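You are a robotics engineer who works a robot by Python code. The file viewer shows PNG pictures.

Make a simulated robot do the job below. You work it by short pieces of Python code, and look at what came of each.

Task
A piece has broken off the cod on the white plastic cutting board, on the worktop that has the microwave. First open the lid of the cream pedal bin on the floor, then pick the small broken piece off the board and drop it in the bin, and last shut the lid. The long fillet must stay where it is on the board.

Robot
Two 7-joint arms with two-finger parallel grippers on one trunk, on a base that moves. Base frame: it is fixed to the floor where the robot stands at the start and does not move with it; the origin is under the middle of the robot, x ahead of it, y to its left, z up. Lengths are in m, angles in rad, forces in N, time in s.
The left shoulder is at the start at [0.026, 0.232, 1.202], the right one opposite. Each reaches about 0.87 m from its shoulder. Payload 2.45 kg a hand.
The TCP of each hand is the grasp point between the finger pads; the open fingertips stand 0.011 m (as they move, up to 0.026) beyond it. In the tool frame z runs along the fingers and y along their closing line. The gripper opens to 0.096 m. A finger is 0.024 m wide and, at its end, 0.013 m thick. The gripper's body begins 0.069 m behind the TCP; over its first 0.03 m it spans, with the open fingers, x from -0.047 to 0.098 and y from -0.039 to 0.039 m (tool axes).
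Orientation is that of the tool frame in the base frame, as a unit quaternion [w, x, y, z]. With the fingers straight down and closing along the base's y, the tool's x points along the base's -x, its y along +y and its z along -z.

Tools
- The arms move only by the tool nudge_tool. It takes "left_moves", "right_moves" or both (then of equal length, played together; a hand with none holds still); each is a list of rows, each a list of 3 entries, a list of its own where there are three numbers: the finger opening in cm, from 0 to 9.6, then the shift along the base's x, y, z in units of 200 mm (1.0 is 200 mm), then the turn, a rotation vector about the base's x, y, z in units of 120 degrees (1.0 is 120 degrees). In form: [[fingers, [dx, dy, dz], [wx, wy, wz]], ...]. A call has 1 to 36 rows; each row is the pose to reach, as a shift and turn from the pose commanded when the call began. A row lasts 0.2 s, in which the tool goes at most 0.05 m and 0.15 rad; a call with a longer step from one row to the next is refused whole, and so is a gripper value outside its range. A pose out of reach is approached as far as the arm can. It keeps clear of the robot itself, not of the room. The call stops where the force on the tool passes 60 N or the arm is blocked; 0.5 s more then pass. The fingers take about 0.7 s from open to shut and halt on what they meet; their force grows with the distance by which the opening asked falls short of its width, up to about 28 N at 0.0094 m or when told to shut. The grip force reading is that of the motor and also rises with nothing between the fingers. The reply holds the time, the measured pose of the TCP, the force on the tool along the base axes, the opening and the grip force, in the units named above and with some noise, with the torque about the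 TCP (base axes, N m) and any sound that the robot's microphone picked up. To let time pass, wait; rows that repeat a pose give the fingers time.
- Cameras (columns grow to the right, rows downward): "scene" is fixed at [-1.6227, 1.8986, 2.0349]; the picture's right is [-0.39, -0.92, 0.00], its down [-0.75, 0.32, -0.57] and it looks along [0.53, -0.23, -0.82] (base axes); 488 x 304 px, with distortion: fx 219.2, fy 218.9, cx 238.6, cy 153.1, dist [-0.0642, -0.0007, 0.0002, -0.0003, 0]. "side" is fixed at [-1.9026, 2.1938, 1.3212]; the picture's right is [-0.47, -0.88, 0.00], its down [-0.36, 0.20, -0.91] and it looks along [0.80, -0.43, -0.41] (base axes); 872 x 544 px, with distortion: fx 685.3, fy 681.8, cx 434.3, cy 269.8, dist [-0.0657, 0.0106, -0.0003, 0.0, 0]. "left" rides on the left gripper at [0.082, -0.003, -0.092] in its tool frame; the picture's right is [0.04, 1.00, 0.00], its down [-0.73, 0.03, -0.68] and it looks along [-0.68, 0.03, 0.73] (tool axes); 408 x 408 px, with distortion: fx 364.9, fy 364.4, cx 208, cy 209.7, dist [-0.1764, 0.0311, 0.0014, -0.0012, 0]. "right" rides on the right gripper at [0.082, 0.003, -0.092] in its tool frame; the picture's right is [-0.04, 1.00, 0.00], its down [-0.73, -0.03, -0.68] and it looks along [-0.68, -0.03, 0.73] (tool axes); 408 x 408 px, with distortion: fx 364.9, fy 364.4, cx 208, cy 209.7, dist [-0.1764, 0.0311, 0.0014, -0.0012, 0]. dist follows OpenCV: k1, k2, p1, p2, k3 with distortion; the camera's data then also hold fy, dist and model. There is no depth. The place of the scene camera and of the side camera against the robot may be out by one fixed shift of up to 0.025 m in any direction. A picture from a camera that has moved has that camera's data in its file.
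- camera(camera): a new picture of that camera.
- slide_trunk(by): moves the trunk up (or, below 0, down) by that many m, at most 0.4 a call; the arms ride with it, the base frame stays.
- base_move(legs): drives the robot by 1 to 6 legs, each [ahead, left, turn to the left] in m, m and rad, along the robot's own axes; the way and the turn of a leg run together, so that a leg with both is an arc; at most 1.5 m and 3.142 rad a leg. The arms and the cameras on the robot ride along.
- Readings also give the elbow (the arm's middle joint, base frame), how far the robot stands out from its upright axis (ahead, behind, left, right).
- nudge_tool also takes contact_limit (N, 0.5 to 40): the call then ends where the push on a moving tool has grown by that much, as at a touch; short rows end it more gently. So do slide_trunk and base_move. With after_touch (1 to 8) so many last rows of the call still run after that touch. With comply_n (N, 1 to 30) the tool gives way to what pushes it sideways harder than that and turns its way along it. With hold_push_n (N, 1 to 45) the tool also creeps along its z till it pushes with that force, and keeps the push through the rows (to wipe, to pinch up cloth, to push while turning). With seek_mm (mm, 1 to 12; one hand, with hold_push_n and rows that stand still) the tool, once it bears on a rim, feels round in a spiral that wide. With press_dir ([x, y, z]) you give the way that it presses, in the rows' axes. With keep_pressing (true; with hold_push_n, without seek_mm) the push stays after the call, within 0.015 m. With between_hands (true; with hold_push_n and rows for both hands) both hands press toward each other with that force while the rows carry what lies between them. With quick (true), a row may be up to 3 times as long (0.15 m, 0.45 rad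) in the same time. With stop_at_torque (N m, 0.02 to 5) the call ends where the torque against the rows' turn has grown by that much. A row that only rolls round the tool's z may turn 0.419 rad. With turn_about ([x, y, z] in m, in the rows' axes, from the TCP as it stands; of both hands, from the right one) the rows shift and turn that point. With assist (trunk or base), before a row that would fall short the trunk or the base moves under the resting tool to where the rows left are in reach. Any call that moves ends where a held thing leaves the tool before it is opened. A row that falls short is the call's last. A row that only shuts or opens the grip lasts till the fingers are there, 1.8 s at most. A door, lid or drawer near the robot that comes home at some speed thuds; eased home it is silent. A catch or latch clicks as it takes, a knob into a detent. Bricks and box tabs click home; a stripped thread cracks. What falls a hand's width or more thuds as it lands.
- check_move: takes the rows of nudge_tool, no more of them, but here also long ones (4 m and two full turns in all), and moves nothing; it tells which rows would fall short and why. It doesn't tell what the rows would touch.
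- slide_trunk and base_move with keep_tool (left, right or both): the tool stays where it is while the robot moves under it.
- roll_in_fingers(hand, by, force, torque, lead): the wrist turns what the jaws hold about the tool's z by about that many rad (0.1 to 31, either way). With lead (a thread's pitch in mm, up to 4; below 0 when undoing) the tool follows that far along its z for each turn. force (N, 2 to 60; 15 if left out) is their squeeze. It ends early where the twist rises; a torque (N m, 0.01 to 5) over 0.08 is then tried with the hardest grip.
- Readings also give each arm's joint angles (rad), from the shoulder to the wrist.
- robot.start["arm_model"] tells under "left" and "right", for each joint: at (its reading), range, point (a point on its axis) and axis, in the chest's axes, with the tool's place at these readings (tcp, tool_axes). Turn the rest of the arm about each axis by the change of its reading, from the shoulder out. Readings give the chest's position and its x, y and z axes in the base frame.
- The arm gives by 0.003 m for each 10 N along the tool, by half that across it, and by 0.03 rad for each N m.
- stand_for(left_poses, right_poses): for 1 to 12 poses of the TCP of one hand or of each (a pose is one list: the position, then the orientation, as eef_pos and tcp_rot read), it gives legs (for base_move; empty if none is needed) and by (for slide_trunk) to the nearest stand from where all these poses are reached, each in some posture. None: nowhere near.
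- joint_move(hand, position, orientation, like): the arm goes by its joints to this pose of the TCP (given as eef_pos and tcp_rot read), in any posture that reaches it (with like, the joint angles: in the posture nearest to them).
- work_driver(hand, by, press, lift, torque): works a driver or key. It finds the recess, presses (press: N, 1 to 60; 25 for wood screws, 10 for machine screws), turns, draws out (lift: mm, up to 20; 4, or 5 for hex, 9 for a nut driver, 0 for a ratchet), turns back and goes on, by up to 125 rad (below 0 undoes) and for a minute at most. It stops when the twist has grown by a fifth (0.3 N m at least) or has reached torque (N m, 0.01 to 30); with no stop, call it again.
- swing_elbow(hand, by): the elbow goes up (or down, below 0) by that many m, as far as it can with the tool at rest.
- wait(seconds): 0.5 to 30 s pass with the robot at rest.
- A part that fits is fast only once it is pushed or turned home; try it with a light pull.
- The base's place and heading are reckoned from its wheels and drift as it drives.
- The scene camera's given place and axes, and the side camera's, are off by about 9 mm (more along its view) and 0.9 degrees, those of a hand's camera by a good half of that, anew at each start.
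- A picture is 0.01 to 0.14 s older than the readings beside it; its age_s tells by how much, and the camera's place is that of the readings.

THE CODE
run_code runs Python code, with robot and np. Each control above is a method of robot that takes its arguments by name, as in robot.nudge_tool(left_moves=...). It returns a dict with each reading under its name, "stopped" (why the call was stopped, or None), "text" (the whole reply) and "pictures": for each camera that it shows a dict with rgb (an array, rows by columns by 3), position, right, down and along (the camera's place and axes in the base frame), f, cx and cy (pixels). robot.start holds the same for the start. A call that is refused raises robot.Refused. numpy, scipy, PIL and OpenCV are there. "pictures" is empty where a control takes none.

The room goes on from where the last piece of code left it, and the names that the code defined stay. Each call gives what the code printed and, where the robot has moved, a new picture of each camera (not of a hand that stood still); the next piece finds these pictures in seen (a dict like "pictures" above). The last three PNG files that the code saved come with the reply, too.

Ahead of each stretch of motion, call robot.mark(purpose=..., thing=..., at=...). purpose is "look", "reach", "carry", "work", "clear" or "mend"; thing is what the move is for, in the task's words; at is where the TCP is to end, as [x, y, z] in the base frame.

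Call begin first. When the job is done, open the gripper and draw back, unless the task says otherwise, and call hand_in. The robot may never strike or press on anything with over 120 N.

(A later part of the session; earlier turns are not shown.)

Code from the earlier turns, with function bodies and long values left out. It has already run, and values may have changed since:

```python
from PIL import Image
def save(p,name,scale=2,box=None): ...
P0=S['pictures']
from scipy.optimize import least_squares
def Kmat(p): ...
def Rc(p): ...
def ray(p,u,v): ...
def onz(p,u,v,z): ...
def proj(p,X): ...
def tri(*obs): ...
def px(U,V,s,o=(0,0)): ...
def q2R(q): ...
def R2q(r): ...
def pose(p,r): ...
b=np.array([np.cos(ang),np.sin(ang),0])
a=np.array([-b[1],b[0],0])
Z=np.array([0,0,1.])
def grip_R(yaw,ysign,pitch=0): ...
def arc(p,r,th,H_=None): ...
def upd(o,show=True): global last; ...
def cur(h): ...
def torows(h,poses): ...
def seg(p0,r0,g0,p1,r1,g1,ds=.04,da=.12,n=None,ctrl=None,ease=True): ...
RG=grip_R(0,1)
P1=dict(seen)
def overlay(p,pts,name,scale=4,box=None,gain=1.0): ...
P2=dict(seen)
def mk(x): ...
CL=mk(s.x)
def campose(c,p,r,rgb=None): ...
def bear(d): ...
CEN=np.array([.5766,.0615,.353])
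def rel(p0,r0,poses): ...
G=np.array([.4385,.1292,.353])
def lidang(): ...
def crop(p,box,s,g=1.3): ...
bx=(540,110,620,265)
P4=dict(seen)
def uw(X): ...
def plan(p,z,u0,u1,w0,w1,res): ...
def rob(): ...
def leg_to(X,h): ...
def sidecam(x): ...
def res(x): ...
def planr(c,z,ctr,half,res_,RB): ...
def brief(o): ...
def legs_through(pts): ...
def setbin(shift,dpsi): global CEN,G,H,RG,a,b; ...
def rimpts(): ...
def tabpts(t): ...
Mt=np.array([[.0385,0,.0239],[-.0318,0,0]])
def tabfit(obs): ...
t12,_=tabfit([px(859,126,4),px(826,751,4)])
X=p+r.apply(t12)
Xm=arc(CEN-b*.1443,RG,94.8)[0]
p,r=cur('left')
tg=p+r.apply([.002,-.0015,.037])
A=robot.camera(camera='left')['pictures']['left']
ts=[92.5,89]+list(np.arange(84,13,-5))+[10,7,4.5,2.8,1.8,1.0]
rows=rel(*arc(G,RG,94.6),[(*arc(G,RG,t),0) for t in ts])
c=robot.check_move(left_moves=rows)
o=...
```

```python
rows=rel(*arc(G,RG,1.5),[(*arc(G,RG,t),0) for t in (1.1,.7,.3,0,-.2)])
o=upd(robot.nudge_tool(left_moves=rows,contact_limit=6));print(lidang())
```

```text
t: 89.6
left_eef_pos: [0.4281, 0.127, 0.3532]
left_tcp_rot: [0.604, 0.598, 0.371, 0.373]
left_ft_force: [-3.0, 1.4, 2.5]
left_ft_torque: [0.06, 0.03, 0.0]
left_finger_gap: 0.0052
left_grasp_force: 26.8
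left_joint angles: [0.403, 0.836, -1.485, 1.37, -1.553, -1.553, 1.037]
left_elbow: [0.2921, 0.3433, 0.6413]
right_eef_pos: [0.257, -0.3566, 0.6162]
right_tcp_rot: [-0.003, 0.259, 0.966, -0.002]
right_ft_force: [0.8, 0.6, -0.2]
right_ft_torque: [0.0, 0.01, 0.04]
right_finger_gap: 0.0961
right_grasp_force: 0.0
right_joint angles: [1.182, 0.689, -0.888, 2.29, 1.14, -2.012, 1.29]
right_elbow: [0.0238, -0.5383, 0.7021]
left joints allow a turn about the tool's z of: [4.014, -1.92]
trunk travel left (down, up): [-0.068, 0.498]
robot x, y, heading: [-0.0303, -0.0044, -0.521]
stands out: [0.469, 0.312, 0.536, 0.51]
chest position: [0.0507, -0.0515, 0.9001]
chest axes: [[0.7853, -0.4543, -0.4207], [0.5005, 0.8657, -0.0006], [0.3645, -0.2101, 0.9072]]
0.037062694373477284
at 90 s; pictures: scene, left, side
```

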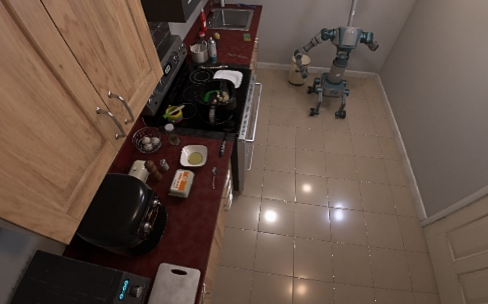

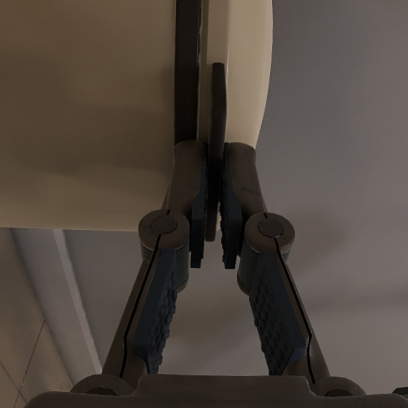

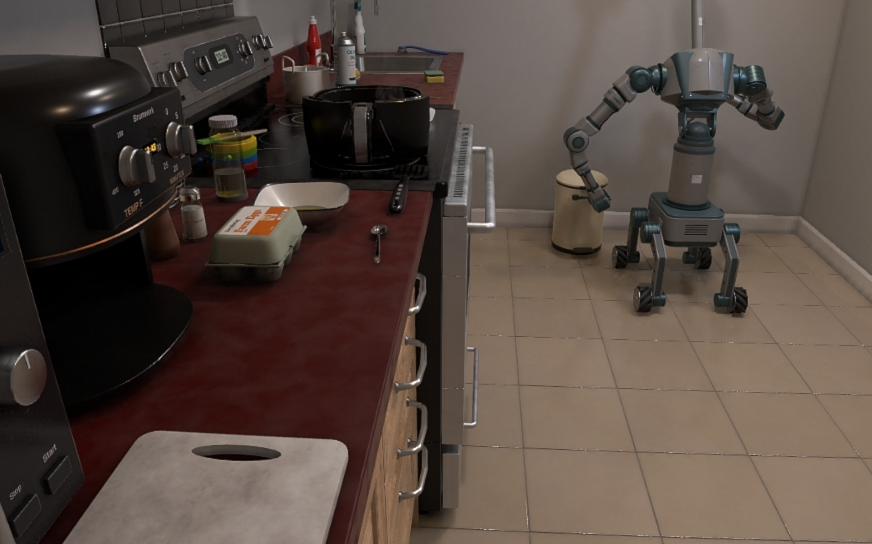

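```python
p,r=cur('left'); tg=p-b*.09
path=[(p,r,3.0)]+seg(p,r,3.0,tg,r,9.6,n=5)
c=robot.check_move(left_moves=torows('left',path));print(c['text'])
if 'every row' in c['text']:
    robot.mark(purpose='clear',thing='lid of the cream pedal bin',at=[float(v) for v in tg+Z*.3])
    o=upd(robot.nudge_tool(left_moves=torows('left',path)),False);brief(o)
    A=robot.camera(camera='left')['pictures']['left']
    Image.fromarray(np.hstack([crop(P2['left'],(130,0,290,220),4,1.6),crop(A,(130,0,290,220),4,1.6)])).save('a.png')
    if not o['stopped'] and np.linalg.norm(cur('left')[0]-tg)<.015:
        o=upd(robot.slide_trunk(by=.3),False);brief(o)
Sf=robot.camera(camera='side')['pictures']['side']
Image.fromarray(np.hstack([crop(P1['side'],bx,6),crop(Sf,bx,6)])).save('b.png')
Image.fromarray(np.vstack([crop(P0['side'],(40,410,400,544),3),crop(Sf,(40,410,400,544),3)])).save('c.png')
```

```text
every row is in reach
None {'left_eef_pos': [0.3487, 0.1666, 0.3536], 'left_tcp_rot': [0.601, 0.598, 0.376, 0.375], 'left_ft_force': [0.0, 0.2, 0.5], 'left_ft_torque': [0.01, 0.0, 0.01], 'left_finger_gap': 0.096, 'left_grasp_force': 0.1, 'left_elbow': [0.2578, 0.359, 0.6354], 'robot x, y, heading': [-0.0303, -0.0044, -0.521], 'stands out': [0.47, 0.312, 0.53, 0.51]}
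None {'left_eef_pos': [0.3511, 0.1663, 0.6511], 'left_tcp_rot': [0.603, 0.599, 0.369, 0.376], 'left_ft_force': [0.1, 1.0, -0.2], 'left_ft_torque': [0.02, 0.0, 0.01], 'left_finger_gap': 0.096, 'left_grasp_force': 0.0, 'left_elbow': [0.1823, 0.3914, 0.9376], 'robot x, y, heading': [-0.0304, -0.0044, -0.521], 'stands out': [0.473, 0.313, 0.528, 0.489]}
at 97 s; pictures: scene, right, left, side, a.png, b.png, c.png
```

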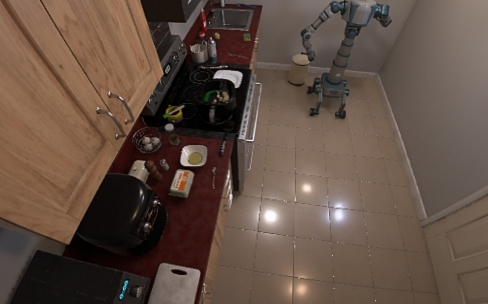

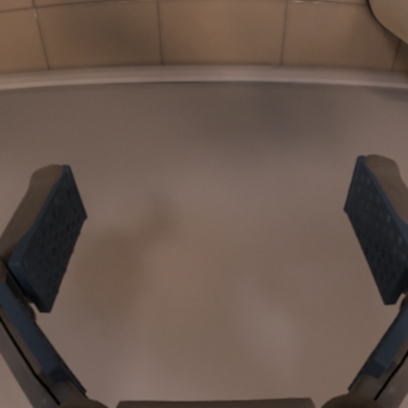

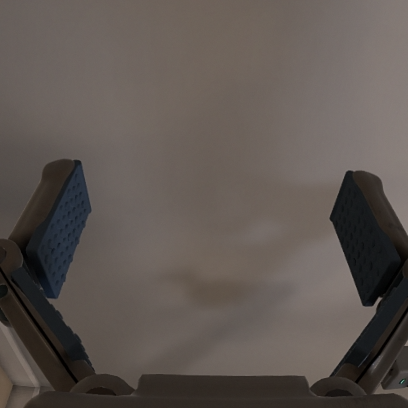

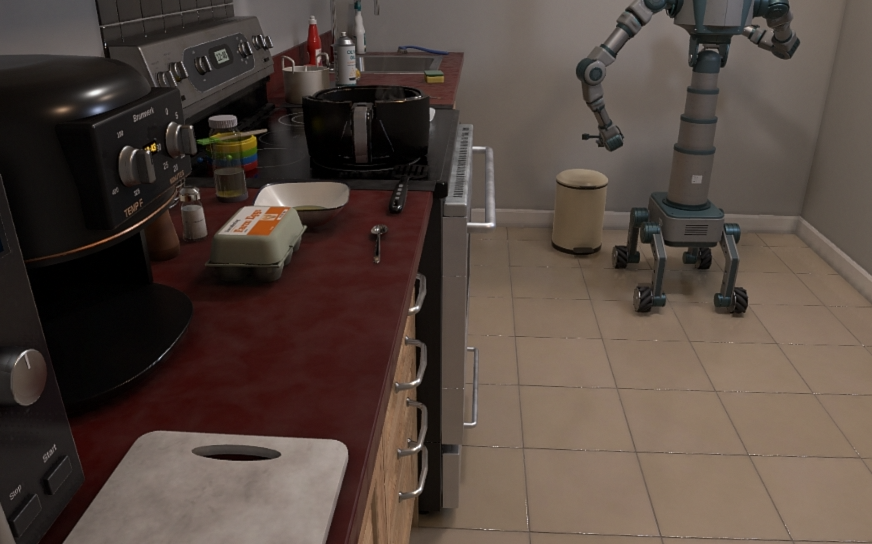

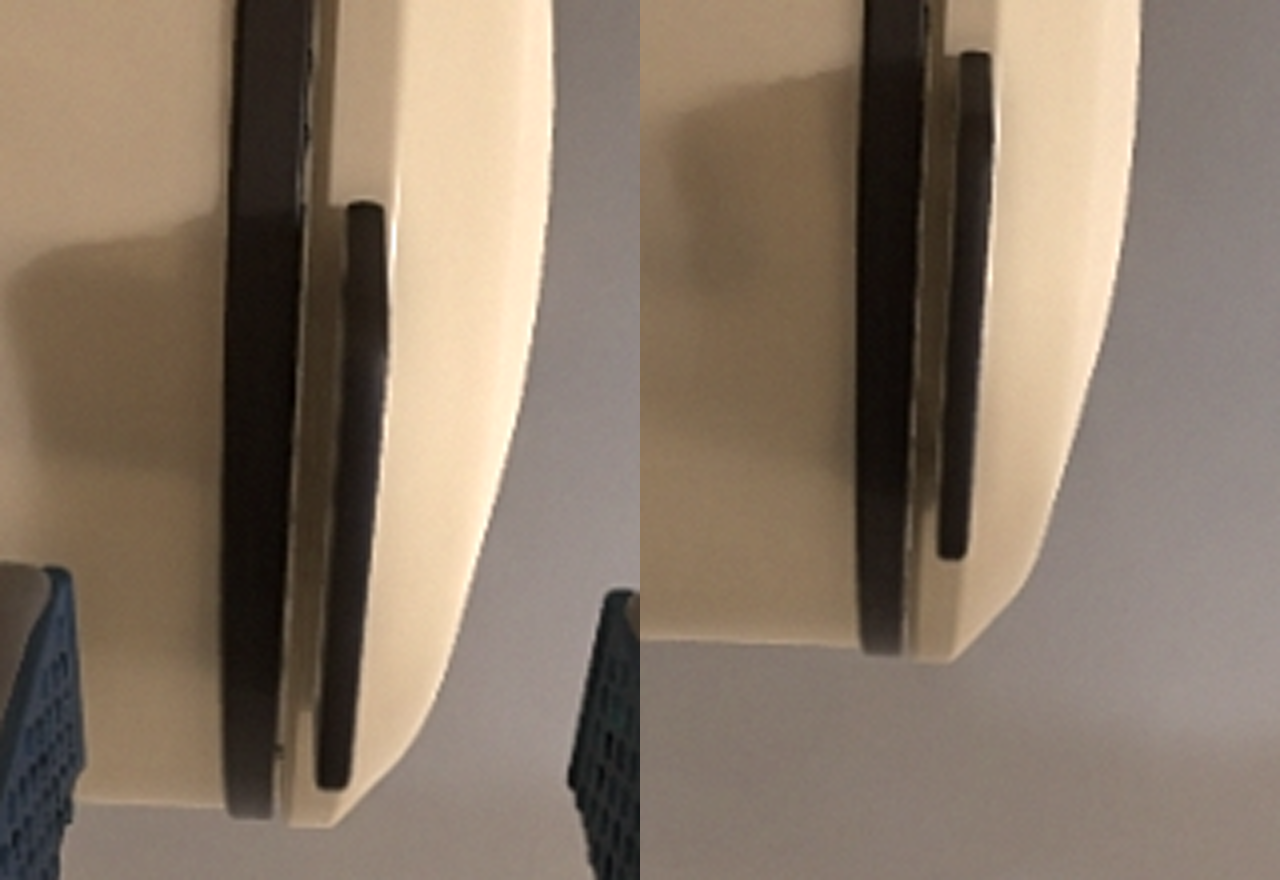

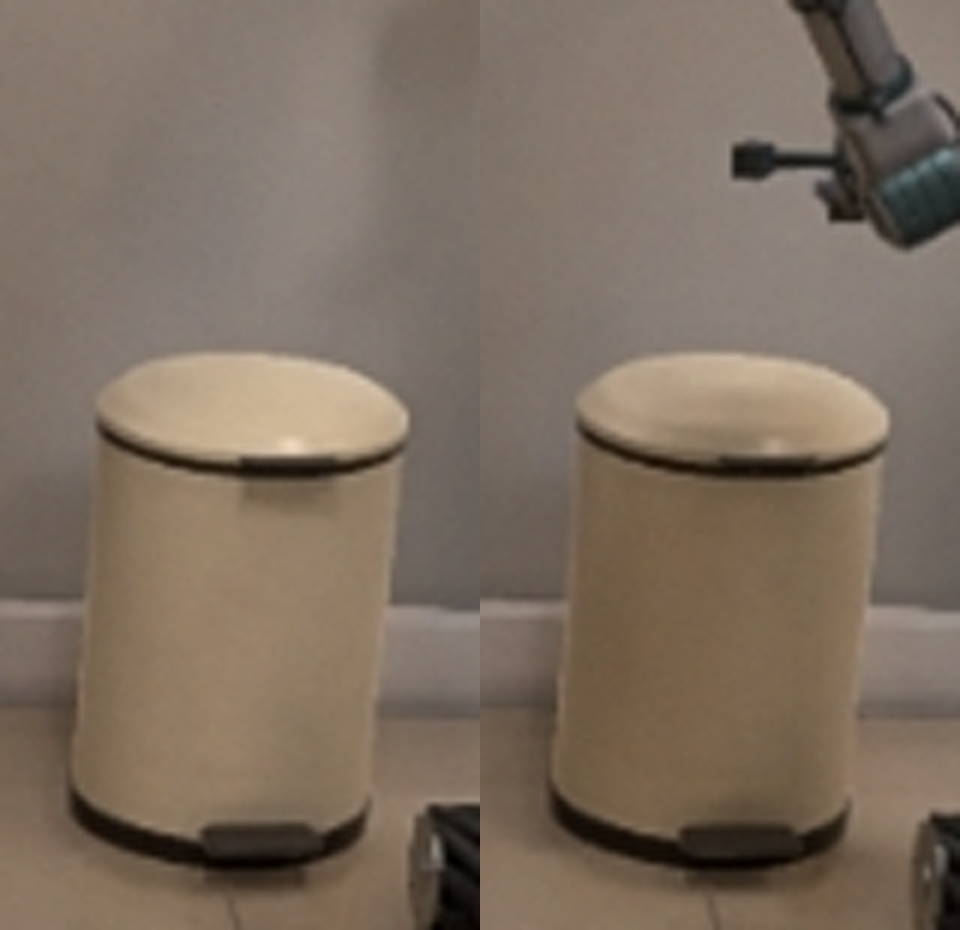

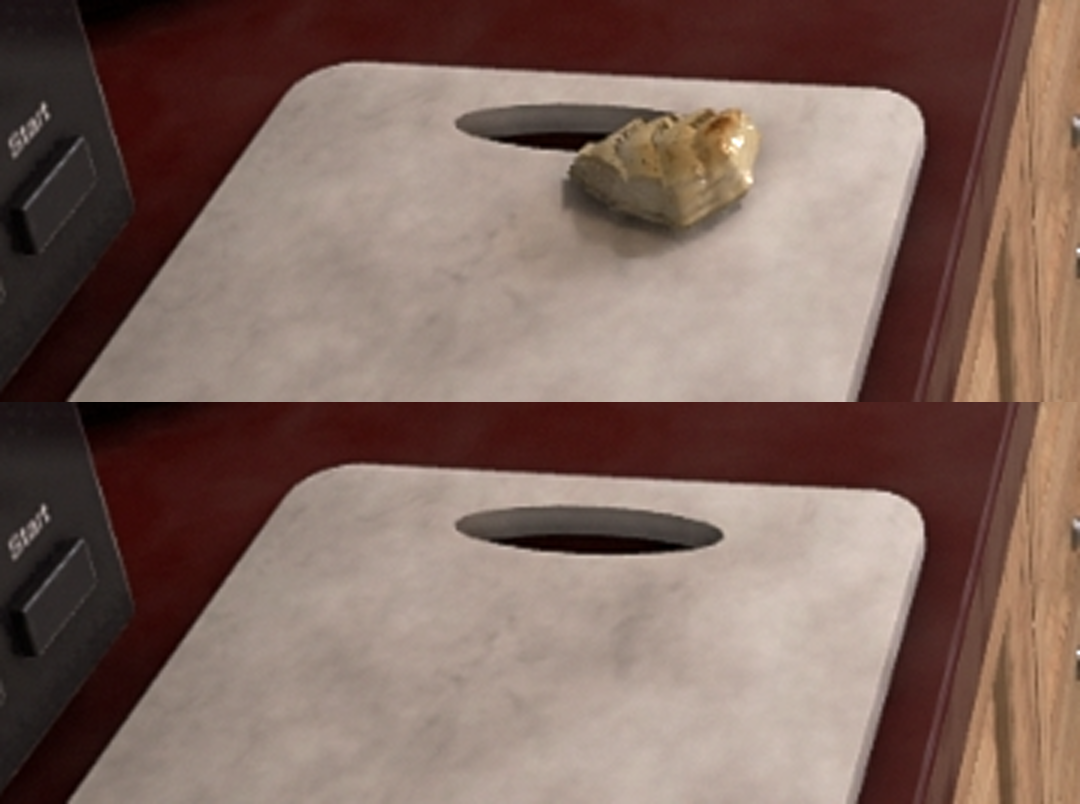

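Request:
hand_in()

```text
Handed in.
```

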